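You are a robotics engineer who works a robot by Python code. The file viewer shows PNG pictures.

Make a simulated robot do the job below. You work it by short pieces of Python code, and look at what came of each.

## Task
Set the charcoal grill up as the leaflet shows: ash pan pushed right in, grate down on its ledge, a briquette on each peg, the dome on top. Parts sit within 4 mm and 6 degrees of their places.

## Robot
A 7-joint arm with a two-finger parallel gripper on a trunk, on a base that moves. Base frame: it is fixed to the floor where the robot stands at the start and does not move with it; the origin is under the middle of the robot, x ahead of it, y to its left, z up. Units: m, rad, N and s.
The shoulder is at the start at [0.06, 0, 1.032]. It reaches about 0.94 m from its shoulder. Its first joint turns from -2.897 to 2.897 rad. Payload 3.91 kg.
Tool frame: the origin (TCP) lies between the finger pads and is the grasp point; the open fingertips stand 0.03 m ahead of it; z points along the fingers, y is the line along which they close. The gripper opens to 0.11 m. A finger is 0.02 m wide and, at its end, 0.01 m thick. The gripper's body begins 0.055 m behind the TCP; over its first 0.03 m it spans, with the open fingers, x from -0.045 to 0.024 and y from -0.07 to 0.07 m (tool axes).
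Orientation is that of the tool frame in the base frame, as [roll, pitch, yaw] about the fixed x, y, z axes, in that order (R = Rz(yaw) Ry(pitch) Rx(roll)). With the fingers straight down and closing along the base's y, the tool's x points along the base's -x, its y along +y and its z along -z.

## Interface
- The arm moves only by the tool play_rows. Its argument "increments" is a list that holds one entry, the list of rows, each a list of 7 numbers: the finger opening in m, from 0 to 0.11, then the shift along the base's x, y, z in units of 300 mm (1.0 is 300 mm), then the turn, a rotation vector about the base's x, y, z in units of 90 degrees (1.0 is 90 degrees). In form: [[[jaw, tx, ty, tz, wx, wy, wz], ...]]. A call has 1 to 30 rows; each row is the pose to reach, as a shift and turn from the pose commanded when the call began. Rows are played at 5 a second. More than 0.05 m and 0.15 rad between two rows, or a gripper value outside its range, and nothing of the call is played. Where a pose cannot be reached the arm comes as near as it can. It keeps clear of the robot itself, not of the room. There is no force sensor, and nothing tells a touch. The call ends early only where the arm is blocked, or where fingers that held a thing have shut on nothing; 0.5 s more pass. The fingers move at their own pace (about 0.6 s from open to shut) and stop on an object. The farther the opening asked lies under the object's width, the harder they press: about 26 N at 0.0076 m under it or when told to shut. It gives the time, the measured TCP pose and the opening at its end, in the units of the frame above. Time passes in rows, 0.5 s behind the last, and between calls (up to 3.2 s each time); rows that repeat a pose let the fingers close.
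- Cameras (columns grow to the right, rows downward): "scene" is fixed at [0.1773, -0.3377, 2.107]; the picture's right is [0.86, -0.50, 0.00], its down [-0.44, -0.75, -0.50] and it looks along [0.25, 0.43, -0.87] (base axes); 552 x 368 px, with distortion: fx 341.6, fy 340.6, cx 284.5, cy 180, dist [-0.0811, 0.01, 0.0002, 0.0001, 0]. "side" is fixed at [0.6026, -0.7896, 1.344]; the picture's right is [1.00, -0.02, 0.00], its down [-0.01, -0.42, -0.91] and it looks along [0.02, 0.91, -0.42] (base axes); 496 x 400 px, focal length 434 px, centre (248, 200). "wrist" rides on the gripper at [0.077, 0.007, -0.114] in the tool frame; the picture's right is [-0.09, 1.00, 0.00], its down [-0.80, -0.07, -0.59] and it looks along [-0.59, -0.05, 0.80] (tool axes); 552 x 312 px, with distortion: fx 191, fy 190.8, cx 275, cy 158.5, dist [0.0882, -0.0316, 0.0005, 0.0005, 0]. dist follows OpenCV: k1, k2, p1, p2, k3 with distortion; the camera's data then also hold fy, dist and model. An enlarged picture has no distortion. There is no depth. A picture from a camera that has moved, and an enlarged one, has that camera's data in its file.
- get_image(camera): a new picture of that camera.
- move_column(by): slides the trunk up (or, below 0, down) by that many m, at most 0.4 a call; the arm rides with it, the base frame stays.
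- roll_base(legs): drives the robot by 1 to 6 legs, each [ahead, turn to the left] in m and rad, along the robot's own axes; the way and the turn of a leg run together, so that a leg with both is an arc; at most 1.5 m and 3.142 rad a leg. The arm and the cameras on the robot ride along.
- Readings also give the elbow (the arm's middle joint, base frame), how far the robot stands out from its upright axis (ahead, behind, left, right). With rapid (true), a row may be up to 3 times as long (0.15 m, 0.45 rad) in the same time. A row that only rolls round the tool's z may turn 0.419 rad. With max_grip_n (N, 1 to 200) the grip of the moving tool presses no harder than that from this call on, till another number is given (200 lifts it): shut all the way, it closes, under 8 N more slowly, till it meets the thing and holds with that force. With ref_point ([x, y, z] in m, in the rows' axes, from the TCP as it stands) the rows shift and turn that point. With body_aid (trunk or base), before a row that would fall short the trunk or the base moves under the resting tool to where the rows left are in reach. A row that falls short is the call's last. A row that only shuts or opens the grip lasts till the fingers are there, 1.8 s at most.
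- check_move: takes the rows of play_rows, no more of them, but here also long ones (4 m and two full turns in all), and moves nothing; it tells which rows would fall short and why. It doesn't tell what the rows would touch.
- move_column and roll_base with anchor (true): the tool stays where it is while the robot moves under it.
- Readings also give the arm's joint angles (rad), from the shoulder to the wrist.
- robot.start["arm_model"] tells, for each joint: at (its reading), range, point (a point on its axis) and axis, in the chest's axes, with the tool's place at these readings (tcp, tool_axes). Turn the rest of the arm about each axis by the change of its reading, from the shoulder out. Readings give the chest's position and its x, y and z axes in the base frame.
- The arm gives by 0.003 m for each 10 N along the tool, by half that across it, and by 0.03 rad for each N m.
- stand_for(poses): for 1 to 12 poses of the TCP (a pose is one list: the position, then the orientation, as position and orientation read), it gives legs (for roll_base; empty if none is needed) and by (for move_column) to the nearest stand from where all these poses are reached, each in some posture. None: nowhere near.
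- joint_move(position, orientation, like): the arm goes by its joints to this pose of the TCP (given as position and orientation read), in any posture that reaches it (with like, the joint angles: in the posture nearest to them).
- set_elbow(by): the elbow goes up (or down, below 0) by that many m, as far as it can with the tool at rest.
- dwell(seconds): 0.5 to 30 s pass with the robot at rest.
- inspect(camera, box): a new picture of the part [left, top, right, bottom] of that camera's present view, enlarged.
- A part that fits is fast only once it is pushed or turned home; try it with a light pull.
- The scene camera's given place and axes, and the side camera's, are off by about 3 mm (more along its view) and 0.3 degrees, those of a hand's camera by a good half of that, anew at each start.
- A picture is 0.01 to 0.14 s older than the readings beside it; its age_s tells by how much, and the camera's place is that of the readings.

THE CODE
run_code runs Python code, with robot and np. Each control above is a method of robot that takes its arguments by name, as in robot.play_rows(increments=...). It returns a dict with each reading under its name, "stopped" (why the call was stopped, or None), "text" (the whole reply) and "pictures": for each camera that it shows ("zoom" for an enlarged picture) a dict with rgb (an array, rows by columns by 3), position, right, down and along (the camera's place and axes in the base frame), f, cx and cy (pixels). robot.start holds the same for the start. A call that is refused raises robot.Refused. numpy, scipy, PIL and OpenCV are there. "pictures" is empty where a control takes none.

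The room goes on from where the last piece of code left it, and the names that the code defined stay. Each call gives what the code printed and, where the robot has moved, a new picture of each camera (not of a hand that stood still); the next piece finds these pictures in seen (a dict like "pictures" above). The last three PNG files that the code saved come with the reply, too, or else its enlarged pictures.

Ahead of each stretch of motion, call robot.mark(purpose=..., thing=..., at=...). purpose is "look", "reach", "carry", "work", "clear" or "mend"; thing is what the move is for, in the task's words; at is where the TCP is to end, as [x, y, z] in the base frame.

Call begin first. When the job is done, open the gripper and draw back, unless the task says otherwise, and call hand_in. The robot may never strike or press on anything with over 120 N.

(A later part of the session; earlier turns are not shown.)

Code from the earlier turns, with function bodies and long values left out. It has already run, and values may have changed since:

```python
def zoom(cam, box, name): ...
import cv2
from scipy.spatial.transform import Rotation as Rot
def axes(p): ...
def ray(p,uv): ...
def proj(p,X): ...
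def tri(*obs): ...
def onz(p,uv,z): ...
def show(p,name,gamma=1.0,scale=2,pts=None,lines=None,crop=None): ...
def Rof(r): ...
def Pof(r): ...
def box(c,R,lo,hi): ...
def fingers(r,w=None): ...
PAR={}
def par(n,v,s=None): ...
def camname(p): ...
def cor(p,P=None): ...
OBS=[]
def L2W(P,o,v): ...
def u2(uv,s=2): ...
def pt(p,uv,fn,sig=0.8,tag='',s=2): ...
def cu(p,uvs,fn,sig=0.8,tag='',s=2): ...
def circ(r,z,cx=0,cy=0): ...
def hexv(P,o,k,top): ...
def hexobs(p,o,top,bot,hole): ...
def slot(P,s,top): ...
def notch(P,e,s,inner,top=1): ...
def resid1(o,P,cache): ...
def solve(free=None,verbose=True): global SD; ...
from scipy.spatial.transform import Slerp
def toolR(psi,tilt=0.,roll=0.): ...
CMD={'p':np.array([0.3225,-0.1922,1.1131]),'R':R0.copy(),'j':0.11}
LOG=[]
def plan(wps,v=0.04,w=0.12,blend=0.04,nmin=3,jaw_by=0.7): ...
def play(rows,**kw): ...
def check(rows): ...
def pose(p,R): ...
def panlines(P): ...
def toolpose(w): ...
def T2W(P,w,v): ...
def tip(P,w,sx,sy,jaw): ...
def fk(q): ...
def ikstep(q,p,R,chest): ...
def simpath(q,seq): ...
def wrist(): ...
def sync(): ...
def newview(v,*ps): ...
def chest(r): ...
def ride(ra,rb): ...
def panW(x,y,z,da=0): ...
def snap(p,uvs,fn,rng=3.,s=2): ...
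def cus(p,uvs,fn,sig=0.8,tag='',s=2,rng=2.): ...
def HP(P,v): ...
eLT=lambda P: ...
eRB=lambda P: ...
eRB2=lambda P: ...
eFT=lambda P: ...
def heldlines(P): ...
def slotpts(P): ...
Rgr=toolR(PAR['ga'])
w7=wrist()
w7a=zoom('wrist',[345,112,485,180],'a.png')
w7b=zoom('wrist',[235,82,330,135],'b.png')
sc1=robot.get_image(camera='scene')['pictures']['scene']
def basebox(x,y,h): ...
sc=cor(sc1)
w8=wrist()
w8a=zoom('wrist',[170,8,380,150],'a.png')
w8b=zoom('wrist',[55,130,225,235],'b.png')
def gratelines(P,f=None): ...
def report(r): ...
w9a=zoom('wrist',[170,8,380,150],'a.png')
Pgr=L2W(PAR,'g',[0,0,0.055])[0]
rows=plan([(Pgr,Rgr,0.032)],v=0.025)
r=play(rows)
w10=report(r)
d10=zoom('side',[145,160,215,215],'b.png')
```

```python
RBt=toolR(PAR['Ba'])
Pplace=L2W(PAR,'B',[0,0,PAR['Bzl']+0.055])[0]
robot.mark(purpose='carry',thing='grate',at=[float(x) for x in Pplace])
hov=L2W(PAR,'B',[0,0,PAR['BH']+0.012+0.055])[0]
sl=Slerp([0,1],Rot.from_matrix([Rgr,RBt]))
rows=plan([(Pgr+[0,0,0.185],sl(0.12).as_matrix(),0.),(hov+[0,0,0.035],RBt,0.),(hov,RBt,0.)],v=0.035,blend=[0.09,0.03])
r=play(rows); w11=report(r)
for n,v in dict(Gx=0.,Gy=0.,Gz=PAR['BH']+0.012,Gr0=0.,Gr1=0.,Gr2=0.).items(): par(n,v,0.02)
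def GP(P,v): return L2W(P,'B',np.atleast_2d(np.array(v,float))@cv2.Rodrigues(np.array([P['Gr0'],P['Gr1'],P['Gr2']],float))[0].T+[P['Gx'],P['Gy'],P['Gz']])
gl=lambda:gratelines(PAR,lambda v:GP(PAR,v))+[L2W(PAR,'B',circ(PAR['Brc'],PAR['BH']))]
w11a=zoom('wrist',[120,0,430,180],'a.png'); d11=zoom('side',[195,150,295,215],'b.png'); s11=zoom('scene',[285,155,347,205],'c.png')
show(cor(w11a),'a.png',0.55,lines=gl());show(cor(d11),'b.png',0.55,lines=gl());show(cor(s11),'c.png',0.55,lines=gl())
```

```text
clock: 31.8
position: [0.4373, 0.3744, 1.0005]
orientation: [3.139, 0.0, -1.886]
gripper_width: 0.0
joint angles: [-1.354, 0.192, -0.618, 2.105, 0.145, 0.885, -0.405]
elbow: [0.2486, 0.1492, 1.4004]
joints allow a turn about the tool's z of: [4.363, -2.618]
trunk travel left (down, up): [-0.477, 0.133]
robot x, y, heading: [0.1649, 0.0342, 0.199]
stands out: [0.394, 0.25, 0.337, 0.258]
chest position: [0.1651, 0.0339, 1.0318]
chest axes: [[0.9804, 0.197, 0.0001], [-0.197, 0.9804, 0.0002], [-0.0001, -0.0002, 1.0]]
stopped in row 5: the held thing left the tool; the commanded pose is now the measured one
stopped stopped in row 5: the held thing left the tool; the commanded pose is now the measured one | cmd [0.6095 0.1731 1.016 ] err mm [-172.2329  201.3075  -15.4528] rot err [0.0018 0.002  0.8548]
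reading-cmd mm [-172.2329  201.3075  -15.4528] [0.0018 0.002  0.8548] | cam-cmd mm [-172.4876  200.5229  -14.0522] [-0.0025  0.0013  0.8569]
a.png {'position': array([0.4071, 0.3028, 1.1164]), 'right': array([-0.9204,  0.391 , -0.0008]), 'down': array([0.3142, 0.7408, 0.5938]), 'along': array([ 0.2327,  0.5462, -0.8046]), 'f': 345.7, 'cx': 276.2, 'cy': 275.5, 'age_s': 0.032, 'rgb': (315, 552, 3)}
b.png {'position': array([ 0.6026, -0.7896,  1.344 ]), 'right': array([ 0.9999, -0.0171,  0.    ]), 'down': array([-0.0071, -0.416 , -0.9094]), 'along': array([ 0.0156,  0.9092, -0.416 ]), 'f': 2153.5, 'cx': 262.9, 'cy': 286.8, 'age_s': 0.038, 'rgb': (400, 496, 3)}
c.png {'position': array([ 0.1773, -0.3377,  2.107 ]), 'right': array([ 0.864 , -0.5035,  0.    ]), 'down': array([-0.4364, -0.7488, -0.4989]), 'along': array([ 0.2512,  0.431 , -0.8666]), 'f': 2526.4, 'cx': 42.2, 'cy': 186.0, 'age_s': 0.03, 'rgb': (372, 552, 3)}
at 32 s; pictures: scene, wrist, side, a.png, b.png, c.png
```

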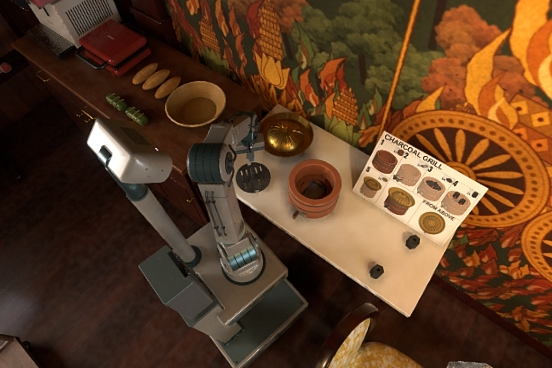

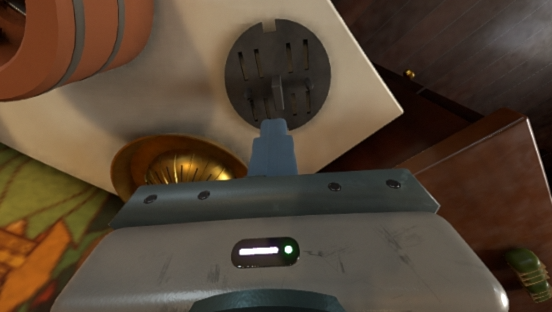

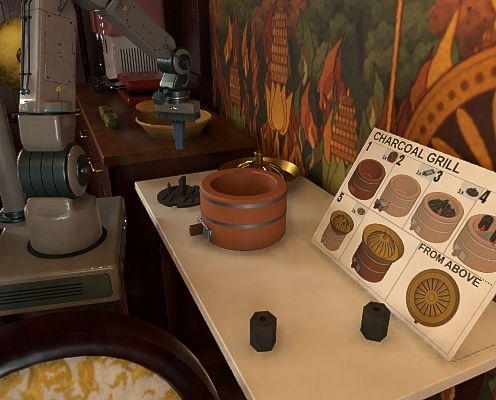

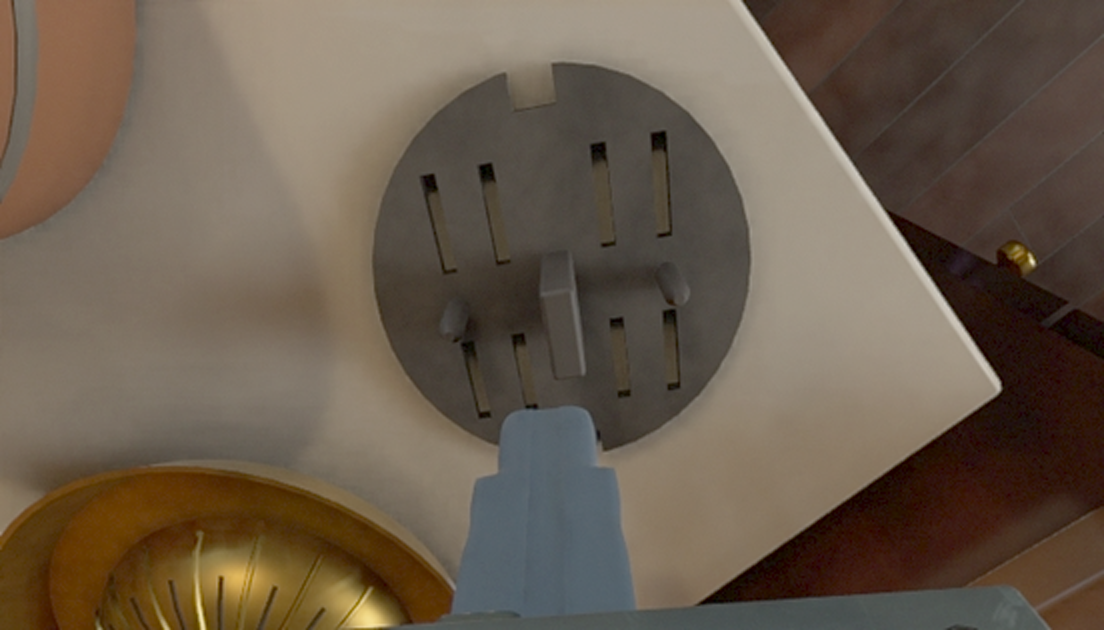

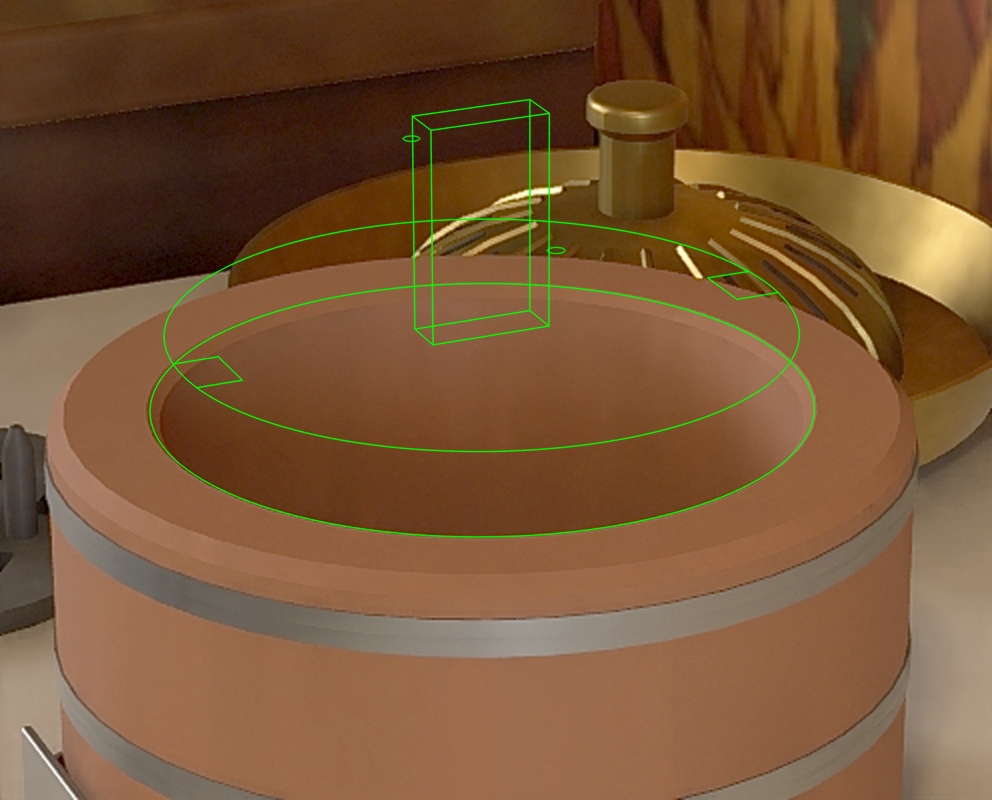

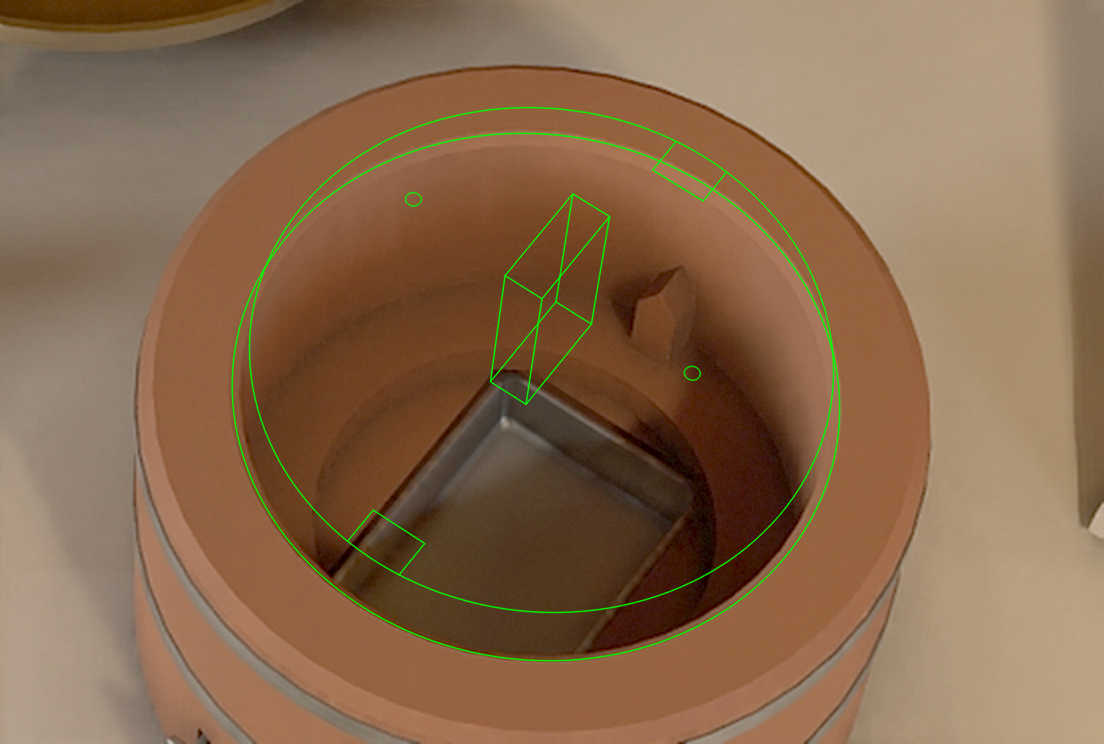

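```python
print(np.array(rows)); print(np.array(LOG[-2][1]['gripper_width']))
p_,R_=toolpose(w11); CMD['p']=(Pof(r)+p_)/2; CMD['R']=Slerp([0,1],Rot.from_matrix([Rof(r),R_]))(0.5).as_matrix(); CMD['j']=0.
solve(verbose=False)
old={k:PAR[k] for k in ('gx','gy','ga')}; print(old)
d12=zoom('side',[145,160,215,215],'b.png'); s12=zoom('scene',[225,155,285,200],'c.png')
show(cor(w11a),'a.png',0.5,lines=gratelines(PAR));show(cor(d12),'b.png',0.5,lines=gratelines(PAR));show(cor(s12),'c.png',0.5,lines=gratelines(PAR))
```

```text
[[ 0.      0.      0.      0.0287  0.     -0.     -0.0034]
 [ 0.      0.      0.      0.1147  0.     -0.     -0.0134]
 [ 0.      0.      0.      0.2294  0.     -0.     -0.0268]
 [ 0.      0.0007 -0.0008  0.344   0.     -0.     -0.0408]
 [ 0.      0.0145 -0.0169  0.4562  0.     -0.     -0.0664]
 [ 0.      0.0565 -0.0659  0.5492  0.     -0.     -0.1154]
 [ 0.      0.1232 -0.1438  0.5978  0.     -0.     -0.1816]
 [ 0.      0.1974 -0.2304  0.607   0.     -0.     -0.2499]
 [ 0.      0.272  -0.3174  0.6034  0.     -0.     -0.3171]
 [ 0.      0.3466 -0.4045  0.5997  0.     -0.     -0.3843]
 [ 0.      0.4211 -0.4915  0.5961  0.     -0.     -0.4515]
 [ 0.      0.4957 -0.5786  0.5925  0.     -0.     -0.5187]
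 [ 0.      0.5688 -0.6639  0.5756  0.     -0.     -0.5845]
 [ 0.      0.5866 -0.6847  0.5     0.     -0.     -0.6006]
 [ 0.      0.5866 -0.6847  0.4714  0.     -0.     -0.6006]]
0.0118
{'gx': np.float64(0.4336787047070134), 'gy': np.float64(0.37918820361156597), 'ga': np.float64(1.3444291295264168)}
b.png {'position': array([ 0.6026, -0.7896,  1.344 ]), 'right': array([ 0.9999, -0.0171,  0.    ]), 'down': array([-0.0071, -0.416 , -0.9094]), 'along': array([ 0.0156,  0.9092, -0.416 ]), 'f': 3076.4, 'cx': 729.8, 'cy': 288.6, 'age_s': 0.038, 'rgb': (400, 496, 3)}
c.png {'position': array([ 0.1773, -0.3377,  2.107 ]), 'right': array([ 0.864 , -0.5035,  0.    ]), 'down': array([-0.4364, -0.7488, -0.4989]), 'along': array([ 0.2512,  0.431 , -0.8666]), 'f': 2809.3, 'cx': 519.0, 'cy': 206.9, 'age_s': 0.03, 'rgb': (372, 552, 3)}
at 32 s; pictures: a.png, b.png, c.png
```

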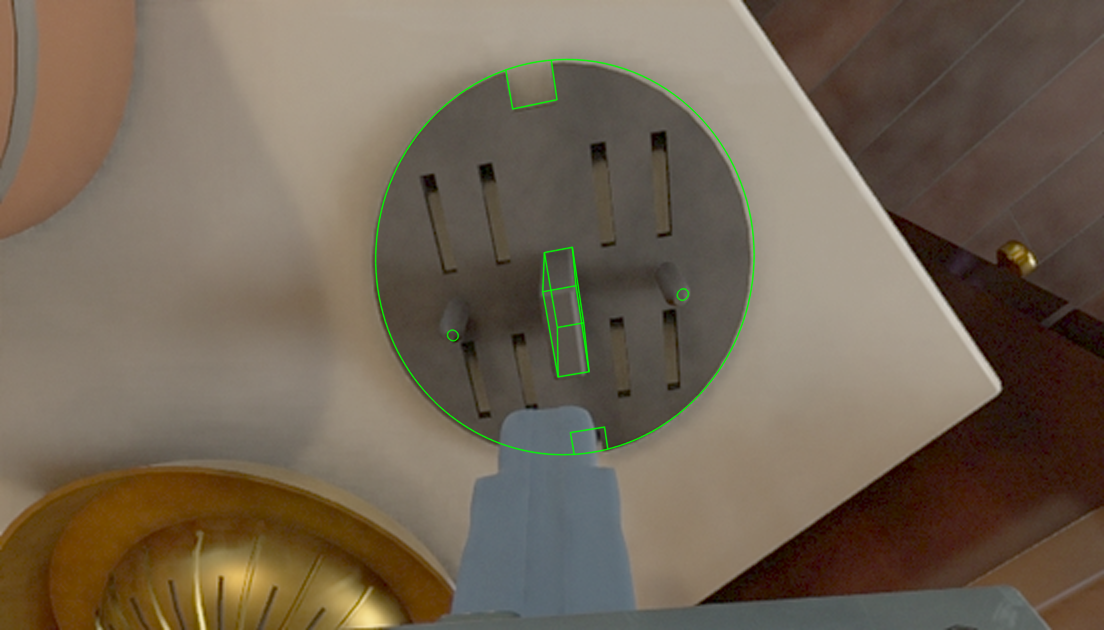

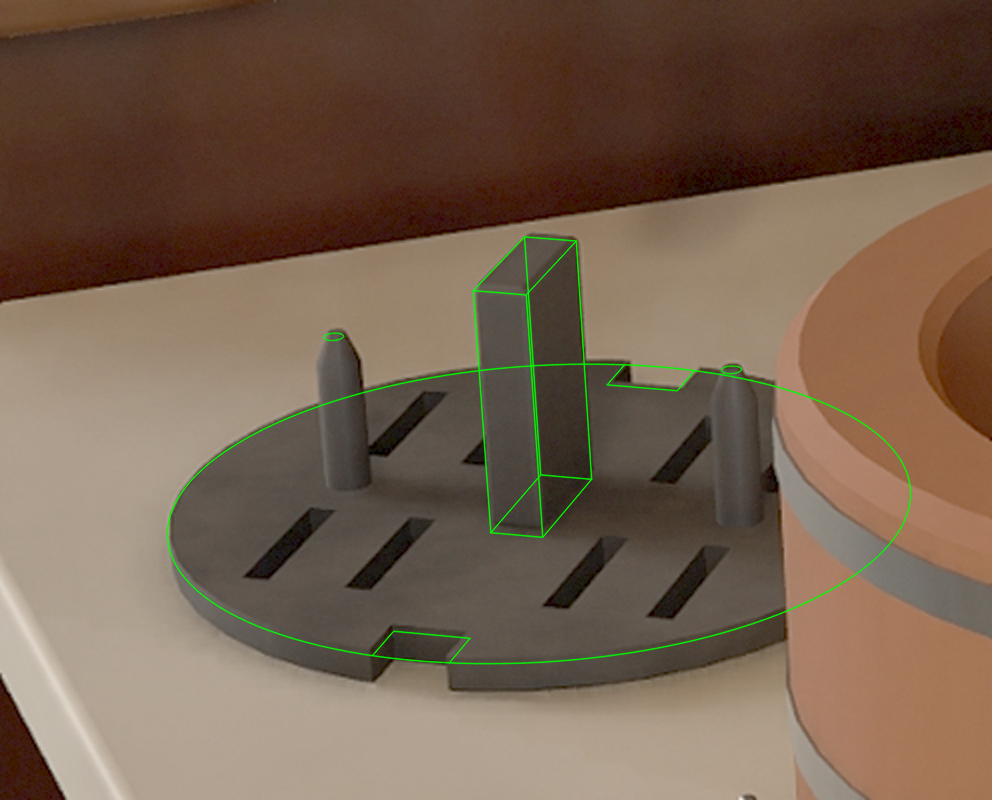

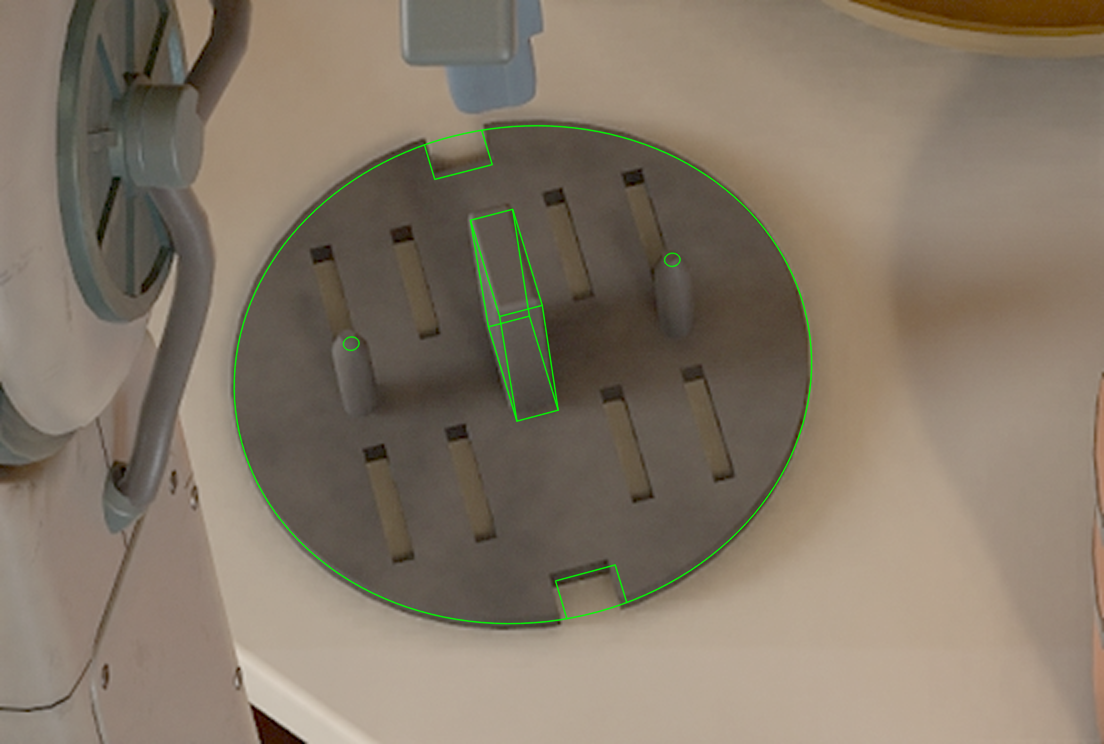

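```python
# freeze what is known; refit only the grate's place
OBS_old=list(OBS); OBS[:]=[]
newview('v11',w11,w11a)
for p,uv,e,s,inn,top in ((w11a,(506,72),-1,-1,0,1),(w11a,(551,63),-1,1,0,1),(w11a,(513,111),-1,-1,1,1),(w11a,(556,103),-1,1,1,1),(w11a,(603,451),1,1,0,1),
  (d12,(391,626),-1,1,1,1),(d12,(373,681),-1,1,0,0),(d12,(449,690),-1,-1,0,0),(d12,(630,361),1,1,0,1),(s12,(425,141),1,1,0,1),(s12,(483,124),1,-1,0,1),(s12,(550,575),-1,1,1,1),(s12,(608,560),-1,-1,1,1)):
    pt(p,uv,lambda P,e=e,s=s,inn=inn,top=top:notch(P,e,s,inn,top),1,'g')
vp=lambda v:[f'{v}_{k}{i}' for k in 'tr' for i in range(3)]
solve(['gx','gy','ga']+vp('v11'))
Rgr=toolR(PAR['ga']); Pgr=L2W(PAR,'g',[0,0,0.042])[0]
robot.mark(purpose='mend',thing='grate',at=[float(x) for x in Pgr])
CMD['j']=0.032
rows=plan([(Pgr+[0,0,0.075],Rgr,0.032),(Pgr,Rgr,0.032)],v=0.02,blend=0.02)
r=play(rows); w12=report(r); show(cor(w12),'a.png',0.5,lines=gratelines(PAR))
d12=zoom('side',[145,160,215,215],'b.png'); show(cor(d12),'b.png',0.5,lines=gratelines(PAR))
```

```text
cost 2.471280519722253 35
gx=0.4339±0.2; gy=0.3809±0.3; ga=1.3318±2.3
clock: 34.0
position: [0.4345, 0.3813, 0.8623]
orientation: [-3.14, -0.002, -1.817]
gripper_width: 0.0321
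joint angles: [-1.19, 0.482, -0.442, 2.211, 0.405, 0.525, -0.691]
elbow: [0.2738, 0.2503, 1.3563]
joints allow a turn about the tool's z of: [4.363, -3.665]
trunk travel left (down, up): [-0.477, 0.133]
robot x, y, heading: [0.1649, 0.0342, 0.199]
stands out: [0.393, 0.25, 0.34, 0.258]
chest position: [0.1651, 0.0342, 1.0319]
chest axes: [[0.9804, 0.197, 0.0], [-0.197, 0.9804, -0.0002], [0.0, 0.0002, 1.0]]
stopped None | cmd [0.4339 0.3809 0.8618] err mm [0.6223 0.3814 0.5116] rot err [-0.0023 -0.0011 -0.0072]
reading-cmd mm [0.6223 0.3814 0.5116] [-0.0023 -0.0011 -0.0072] | cam-cmd mm [-0.6244 -0.1986  0.0092] [-0.0029 -0.0005 -0.0038]
b.png {'position': array([ 0.6026, -0.7896,  1.344 ]), 'right': array([ 0.9999, -0.0171,  0.    ]), 'down': array([-0.0071, -0.416 , -0.9094]), 'along': array([ 0.0156,  0.9092, -0.416 ]), 'f': 3076.4, 'cx': 729.8, 'cy': 288.6, 'age_s': 0.015, 'rgb': (400, 496, 3)}
at 34 s; pictures: scene, wrist, side, a.png, b.png
```

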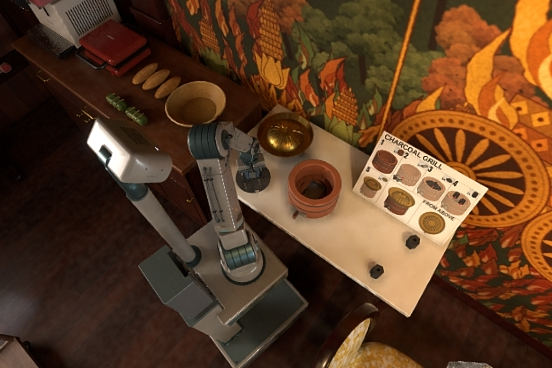

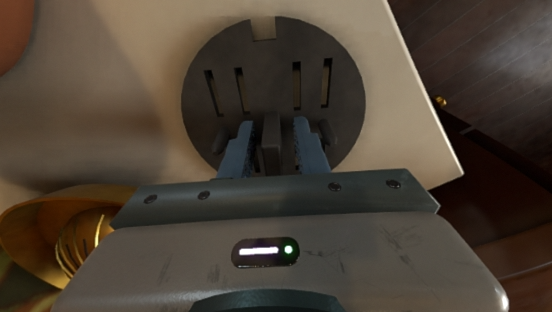

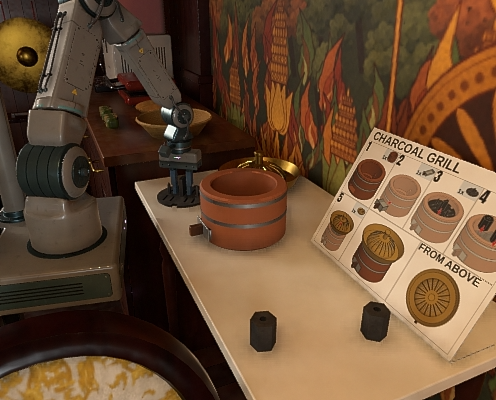

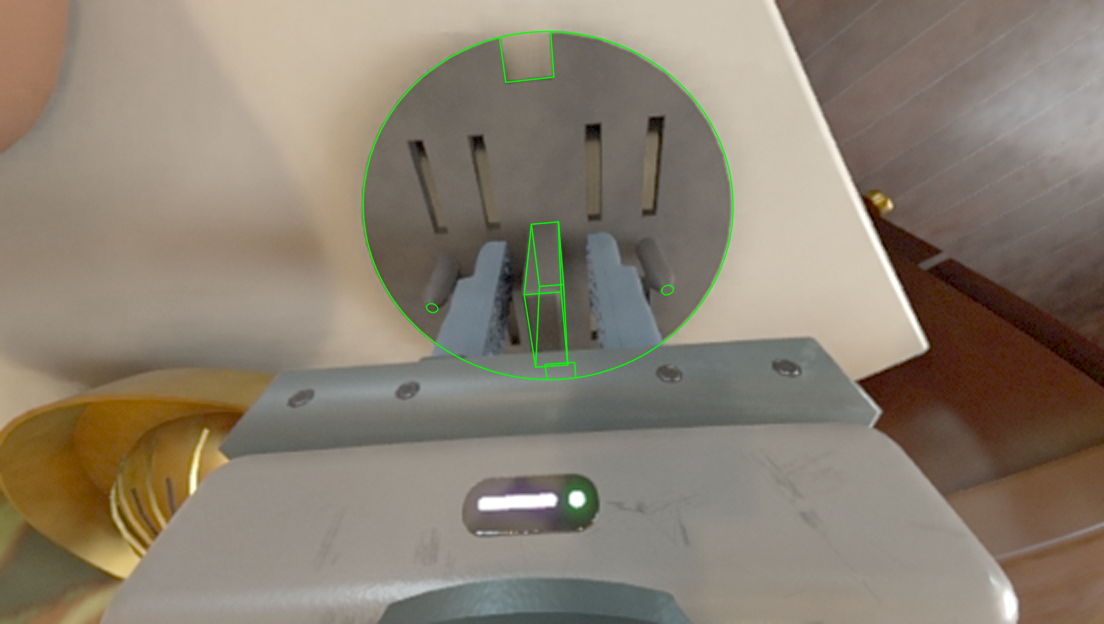

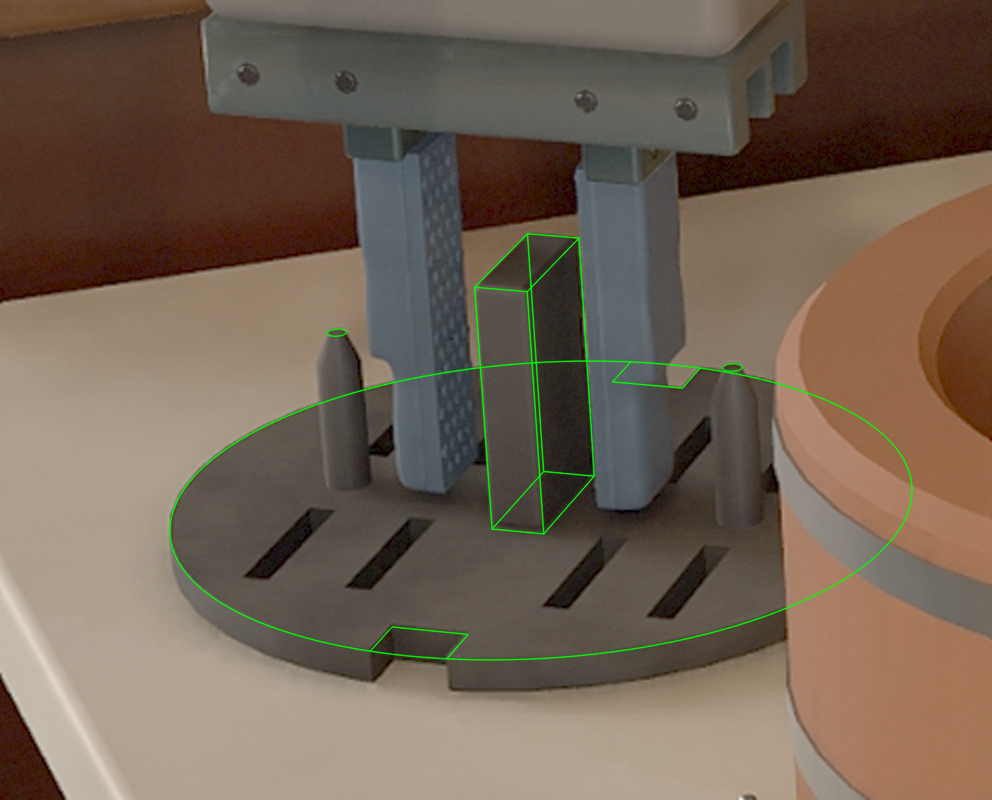

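```python
CMD['j']=0.
rows=[[0.,0,0,0,0,0,0]]*2+plan([(Pgr+[0,0,0.015],Rgr,0.)],v=0.006)
r=play(rows,max_grip_n=200); w13=report(r)
P=dict(PAR);P['zt']+=0.015
show(cor(w13),'a.png',0.5,lines=gratelines(P))
d13=zoom('side',[145,160,215,215],'b.png'); show(cor(d13),'b.png',0.5,lines=gratelines(P))
```

```text
clock: 36.6
position: [0.4338, 0.382, 0.8765]
orientation: [-3.139, -0.003, -1.809]
gripper_width: 0.0118
joint angles: [-1.211, 0.45, -0.463, 2.203, 0.37, 0.562, -0.665]
elbow: [0.2725, 0.2378, 1.3599]
joints allow a turn about the tool's z of: [4.363, -3.665]
trunk travel left (down, up): [-0.477, 0.133]
robot x, y, heading: [0.1649, 0.0342, 0.199]
stands out: [0.392, 0.25, 0.343, 0.258]
chest position: [0.1653, 0.0344, 1.0318]
chest axes: [[0.9804, 0.197, -0.0002], [-0.197, 0.9804, -0.0004], [0.0001, 0.0004, 1.0]]
stopped None | cmd [0.4339 0.3809 0.8768] err mm [-0.0777  1.0814 -0.2884] rot err [-0.0035 -0.0018  0.0008]
reading-cmd mm [-0.0777  1.0814 -0.2884] [-0.0035 -0.0018  0.0008] | cam-cmd mm [-1.6632  0.6378  0.2585] [-0.0034  0.0001  0.004 ]
b.png {'position': array([ 0.6026, -0.7896,  1.344 ]), 'right': array([ 0.9999, -0.0171,  0.    ]), 'down': array([-0.0071, -0.416 , -0.9094]), 'along': array([ 0.0156,  0.9092, -0.416 ]), 'f': 3076.4, 'cx': 729.8, 'cy': 288.6, 'age_s': 0.025, 'rgb': (400, 496, 3)}
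at 37 s; pictures: scene, wrist, side, a.png, b.png
```

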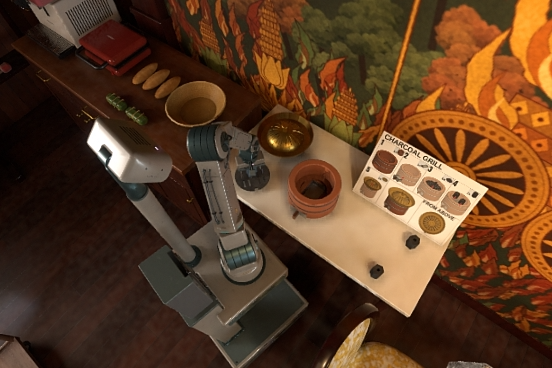

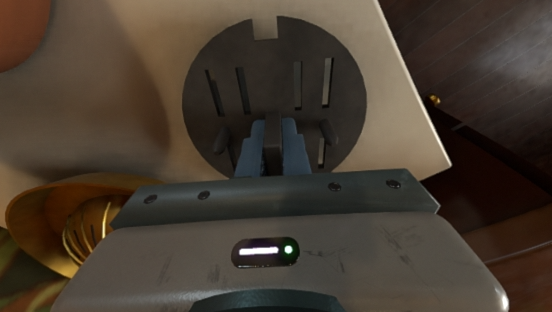

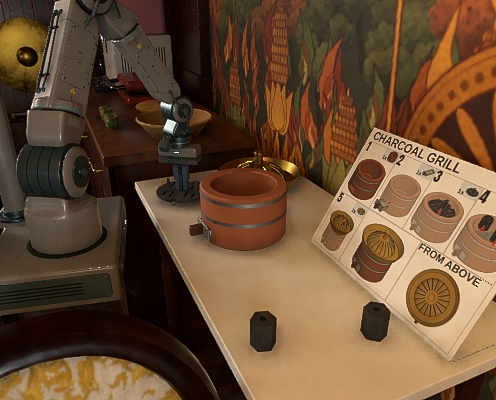

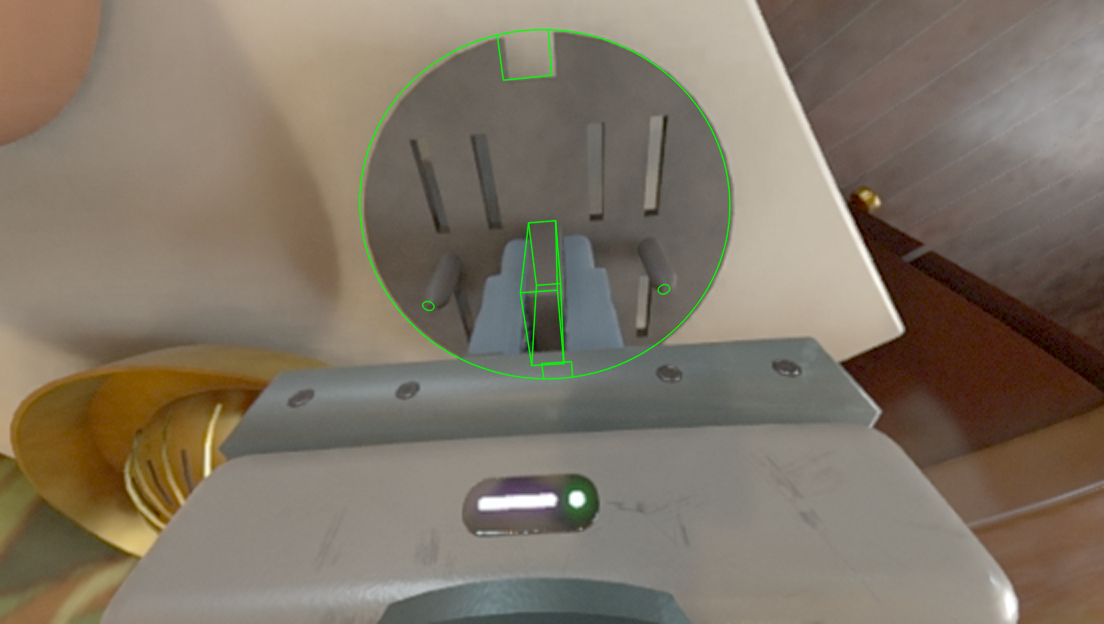

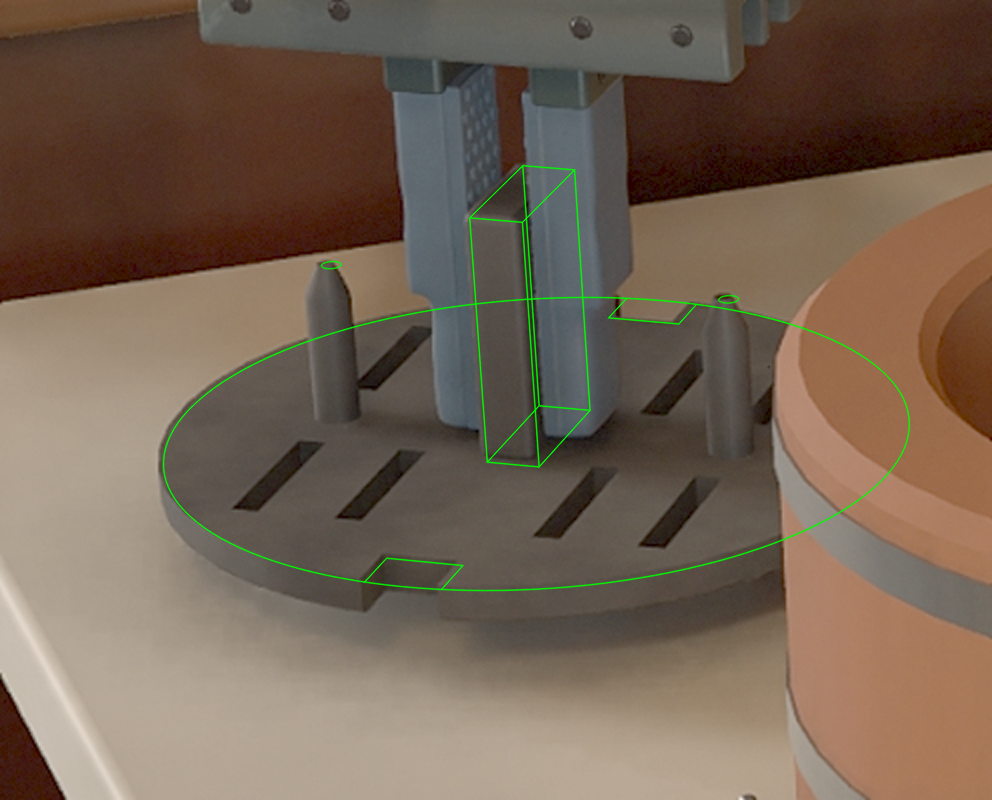

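```python
ref=robot.inspect(camera='wrist',box=[180,10,370,150])['pictures']['zoom']
Pplace=L2W(PAR,'B',[0,0,PAR['Bzl']+0.042])[0]
robot.mark(purpose='carry',thing='grate',at=[float(x) for x in Pplace])
r=play(plan([(Pgr+[0,0,0.065],Rgr,0.)],v=0.016))
now=robot.inspect(camera='wrist',box=[180,10,370,150])['pictures']['zoom']
def ana(a,b,name,g=0.5):
    A=a['rgb'].mean(2);B=b['rgb'].mean(2); show({'rgb':np.stack([A,B,B],2)},name,g)
ana(ref,now,'a.png')
```

```text
clock: 38.1
position: [0.4328, 0.3829, 0.9249]
orientation: [-3.139, -0.003, -1.809]
gripper_width: 0.0118
joint angles: [-1.269, 0.344, -0.522, 2.173, 0.265, 0.686, -0.572]
elbow: [0.2594, 0.2022, 1.3812]
joints allow a turn about the tool's z of: [4.363, -3.665]
trunk travel left (down, up): [-0.477, 0.133]
robot x, y, heading: [0.1649, 0.0342, 0.199]
stands out: [0.393, 0.25, 0.345, 0.258]
chest position: [0.1652, 0.0344, 1.0318]
chest axes: [[0.9804, 0.197, -0.0002], [-0.197, 0.9804, -0.0004], [0.0001, 0.0004, 1.0]]
stopped None | cmd [0.4339 0.3809 0.9268] err mm [-1.0777  1.9814 -1.8884] rot err [-0.0035 -0.0018  0.0008]
at 38 s; pictures: scene, wrist, side, a.png
```

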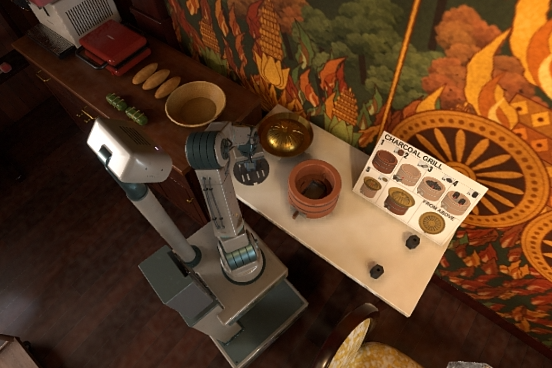

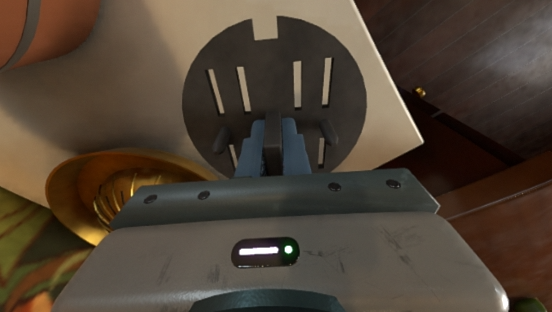

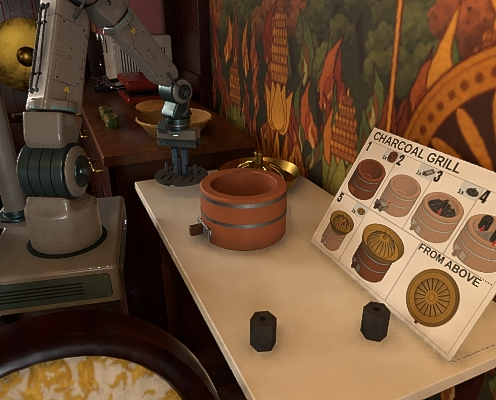

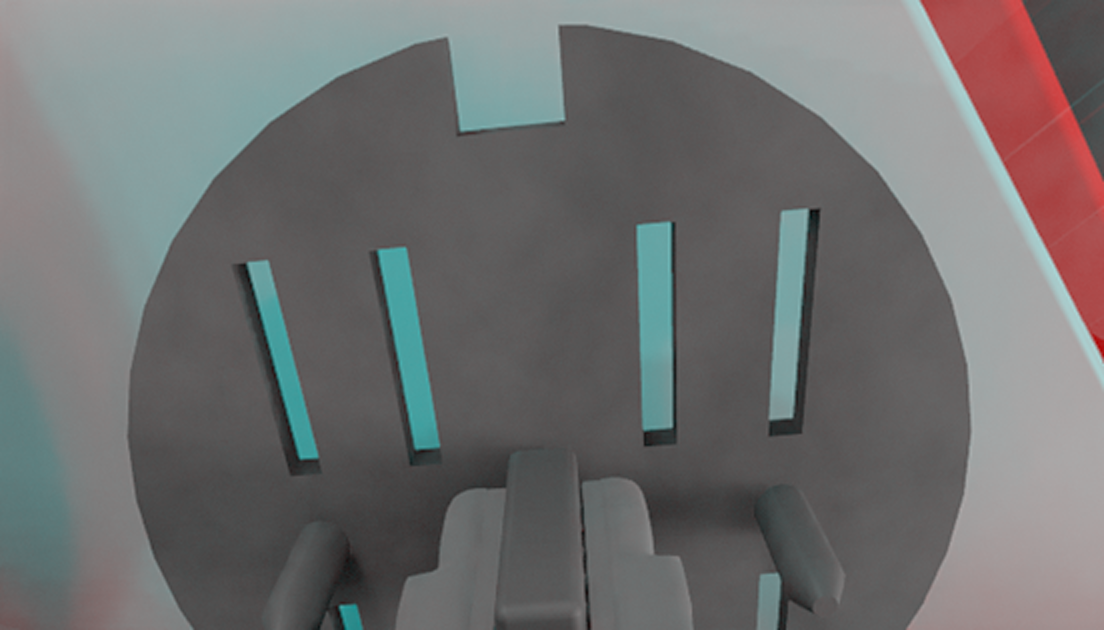

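```python
def plan(wps,v=0.04,w=0.12,blend=0.04,nmin=3,ramp=2):
    Ps=[CMD['p']]+[np.array(x[0],float) for x in wps]; Rs=[CMD['R']]+[x[1] for x in wps]; Js=[CMD['j']]+[x[2] for x in wps]
    rv=[Rot.from_matrix(R@CMD['R'].T).as_rotvec() for R in Rs]
    Q=np.array([np.r_[p,r,j] for p,r,j in zip(Ps,rv,Js)])
    ln=lambda d:np.maximum(np.linalg.norm(d[...,:3],axis=-1),np.linalg.norm(d[...,3:6],axis=-1)*v/w)
    pts=[Q[0]]
    for i in range(1,len(Q)-1):
        a,b=Q[i-1]-Q[i],Q[i+1]-Q[i]; bl=blend[i-1] if hasattr(blend,'__len__') else blend
        A=Q[i]+a*min(0.8 if i==1 else 0.5,bl/max(ln(a),1e-9));B=Q[i]+b*min(0.8 if i==len(Q)-2 else 0.5,bl/max(ln(b),1e-9))
        for t in np.linspace(0,1,15): pts.append((1-t)**2*A+2*t*(1-t)*Q[i]+t*t*B)
    pts.append(Q[-1]); pts=np.array(pts)
    s=np.r_[0,np.cumsum(ln(np.diff(pts,axis=0))+1e-9)]
    n=max(nmin,int(np.ceil(s[-1]/v))+ramp)
    k=np.arange(n)+0.5; sp=np.minimum(1,np.minimum(k,n-k)/ramp); u=np.cumsum(sp)/sp.sum()*s[-1]
    q=np.stack([np.interp(u,s,pts[:,i]) for i in range(7)],1)
    return [[float(np.clip(x[6],0,0.11))]+[float(y) for y in (x[:3]-CMD['p'])/0.3]+[float(y) for y in x[3:6]/(np.pi/2)] for x in q]
def clearance(rows,rad,below):
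    for x in rows:
        p=CMD['p']+np.array(x[1:4])*0.3
        print(p,'gap side %.3f'%(np.hypot(p[0]-PAR['Bx'],p[1]-PAR['By'])-0.106-rad),'over rim %.3f'%(p[2]-below-PAR['zt']-PAR['BH']))
RBt=toolR(PAR['Ba']); RB=Rot.from_euler('z',PAR['Ba']).as_matrix()
hov=L2W(PAR,'B',[0,0,PAR['BH']+0.012+0.042])[0]
sl=Slerp([0,1],Rot.from_matrix([Rgr,RBt]))
rows=plan([(Pgr+[0,0,0.17],sl(0.12).as_matrix(),0.),(hov+[0,0,0.02],RBt,0.),(hov,RBt,0.)],v=0.022,w=0.08,blend=[0.08,0.03],ramp=4)
clearance(rows,0.076,0.042)
r=play(rows); w14=report(r)
PAR['Gz']=PAR['BH']+0.012
w14a=zoom('wrist',[120,0,430,180],'a.png'); d14=zoom('side',[195,150,295,215],'b.png'); s14=zoom('scene',[285,155,347,205],'c.png')
show(cor(w14a),'a.png',0.55,lines=gl());show(cor(d14),'b.png',0.55,lines=gl());show(cor(s14),'c.png',0.55,lines=gl())
```

```text
[0.4339 0.3809 0.9294] gap side 0.090 over rim -0.062
[0.4339 0.3809 0.9373] gap side 0.090 over rim -0.054
[0.4339 0.3809 0.9505] gap side 0.090 over rim -0.041
[0.4346 0.3801 0.9689] gap side 0.089 over rim -0.022
[0.4378 0.3763 0.9893] gap side 0.084 over rim -0.002
[0.4446 0.3683 1.0073] gap side 0.073 over rim 0.016
[0.4552 0.3558 1.0205] gap side 0.057 over rim 0.029
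[0.468  0.3407 1.0272] gap side 0.037 over rim 0.036
[0.4815 0.3247 1.0292] gap side 0.016 over rim 0.038
[0.4951 0.3086 1.0288] gap side -0.005 over rim 0.038
[0.5088 0.2926 1.0281] gap side -0.026 over rim 0.037
[0.5224 0.2765 1.0274] gap side -0.047 over rim 0.036
[0.536  0.2605 1.0268] gap side -0.068 over rim 0.036
[0.5496 0.2444 1.0261] gap side -0.089 over rim 0.035
[0.5632 0.2284 1.0254] gap side -0.110 over rim 0.034
[0.5768 0.2123 1.0248] gap side -0.131 over rim 0.034
[0.5904 0.1962 1.0241] gap side -0.152 over rim 0.033
[0.6021 0.1824 1.0212] gap side -0.170 over rim 0.030
[0.6087 0.1746 1.0134] gap side -0.181 over rim 0.022
[0.6097 0.1735 1.0058] gap side -0.182 over rim 0.015
[0.6097 0.1735 1.0031] gap side -0.182 over rim 0.012
clock: 42.6
position: [0.6093, 0.1734, 1.0033]
orientation: [-3.14, 0.002, -2.741]
gripper_width: 0.0118
joint angles: [-0.904, 0.284, -0.902, 2.058, 0.278, 0.92, -0.353]
elbow: [0.3067, 0.1488, 1.3895]
joints allow a turn about the tool's z of: [4.189, -2.793]
trunk travel left (down, up): [-0.477, 0.133]
robot x, y, heading: [0.1649, 0.0342, 0.199]
stands out: [0.513, 0.25, 0.258, 0.258]
chest position: [0.1654, 0.0342, 1.0318]
chest axes: [[0.9804, 0.197, -0.0003], [-0.197, 0.9804, -0.0001], [0.0003, 0.0001, 1.0]]
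stopped None | cmd [0.6097 0.1735 1.0031] err mm [-0.3903 -0.0969  0.1596] rot err [-0.0007 -0.0025 -0.0001]
reading-cmd mm [-0.3903 -0.0969  0.1596] [-0.0007 -0.0025 -0.0001] | cam-cmd mm [-0.8382 -0.5508 -0.5259] [-0.0009 -0.0019  0.0019]
a.png {'position': array([0.5353, 0.149 , 1.1168]), 'right': array([-0.3088,  0.9512, -0.0014]), 'down': array([0.7628, 0.2485, 0.597 ]), 'along': array([ 0.5682,  0.1834, -0.8022]), 'f': 345.7, 'cx': 276.2, 'cy': 275.5, 'age_s': 0.038, 'rgb': (315, 552, 3)}
b.png {'position': array([ 0.6026, -0.7896,  1.344 ]), 'right': array([ 0.9999, -0.0171,  0.    ]), 'down': array([-0.0071, -0.416 , -0.9094]), 'along': array([ 0.0156,  0.9092, -0.416 ]), 'f': 2153.5, 'cx': 262.9, 'cy': 286.8, 'age_s': 0.043, 'rgb': (400, 496, 3)}
c.png {'position': array([ 0.1773, -0.3377,  2.107 ]), 'right': array([ 0.864 , -0.5035,  0.    ]), 'down': array([-0.4364, -0.7488, -0.4989]), 'along': array([ 0.2512,  0.431 , -0.8666]), 'f': 2526.4, 'cx': 42.2, 'cy': 186.0, 'age_s': 0.036, 'rgb': (372, 552, 3)}
at 43 s; pictures: scene, wrist, side, a.png, b.png, c.png
```

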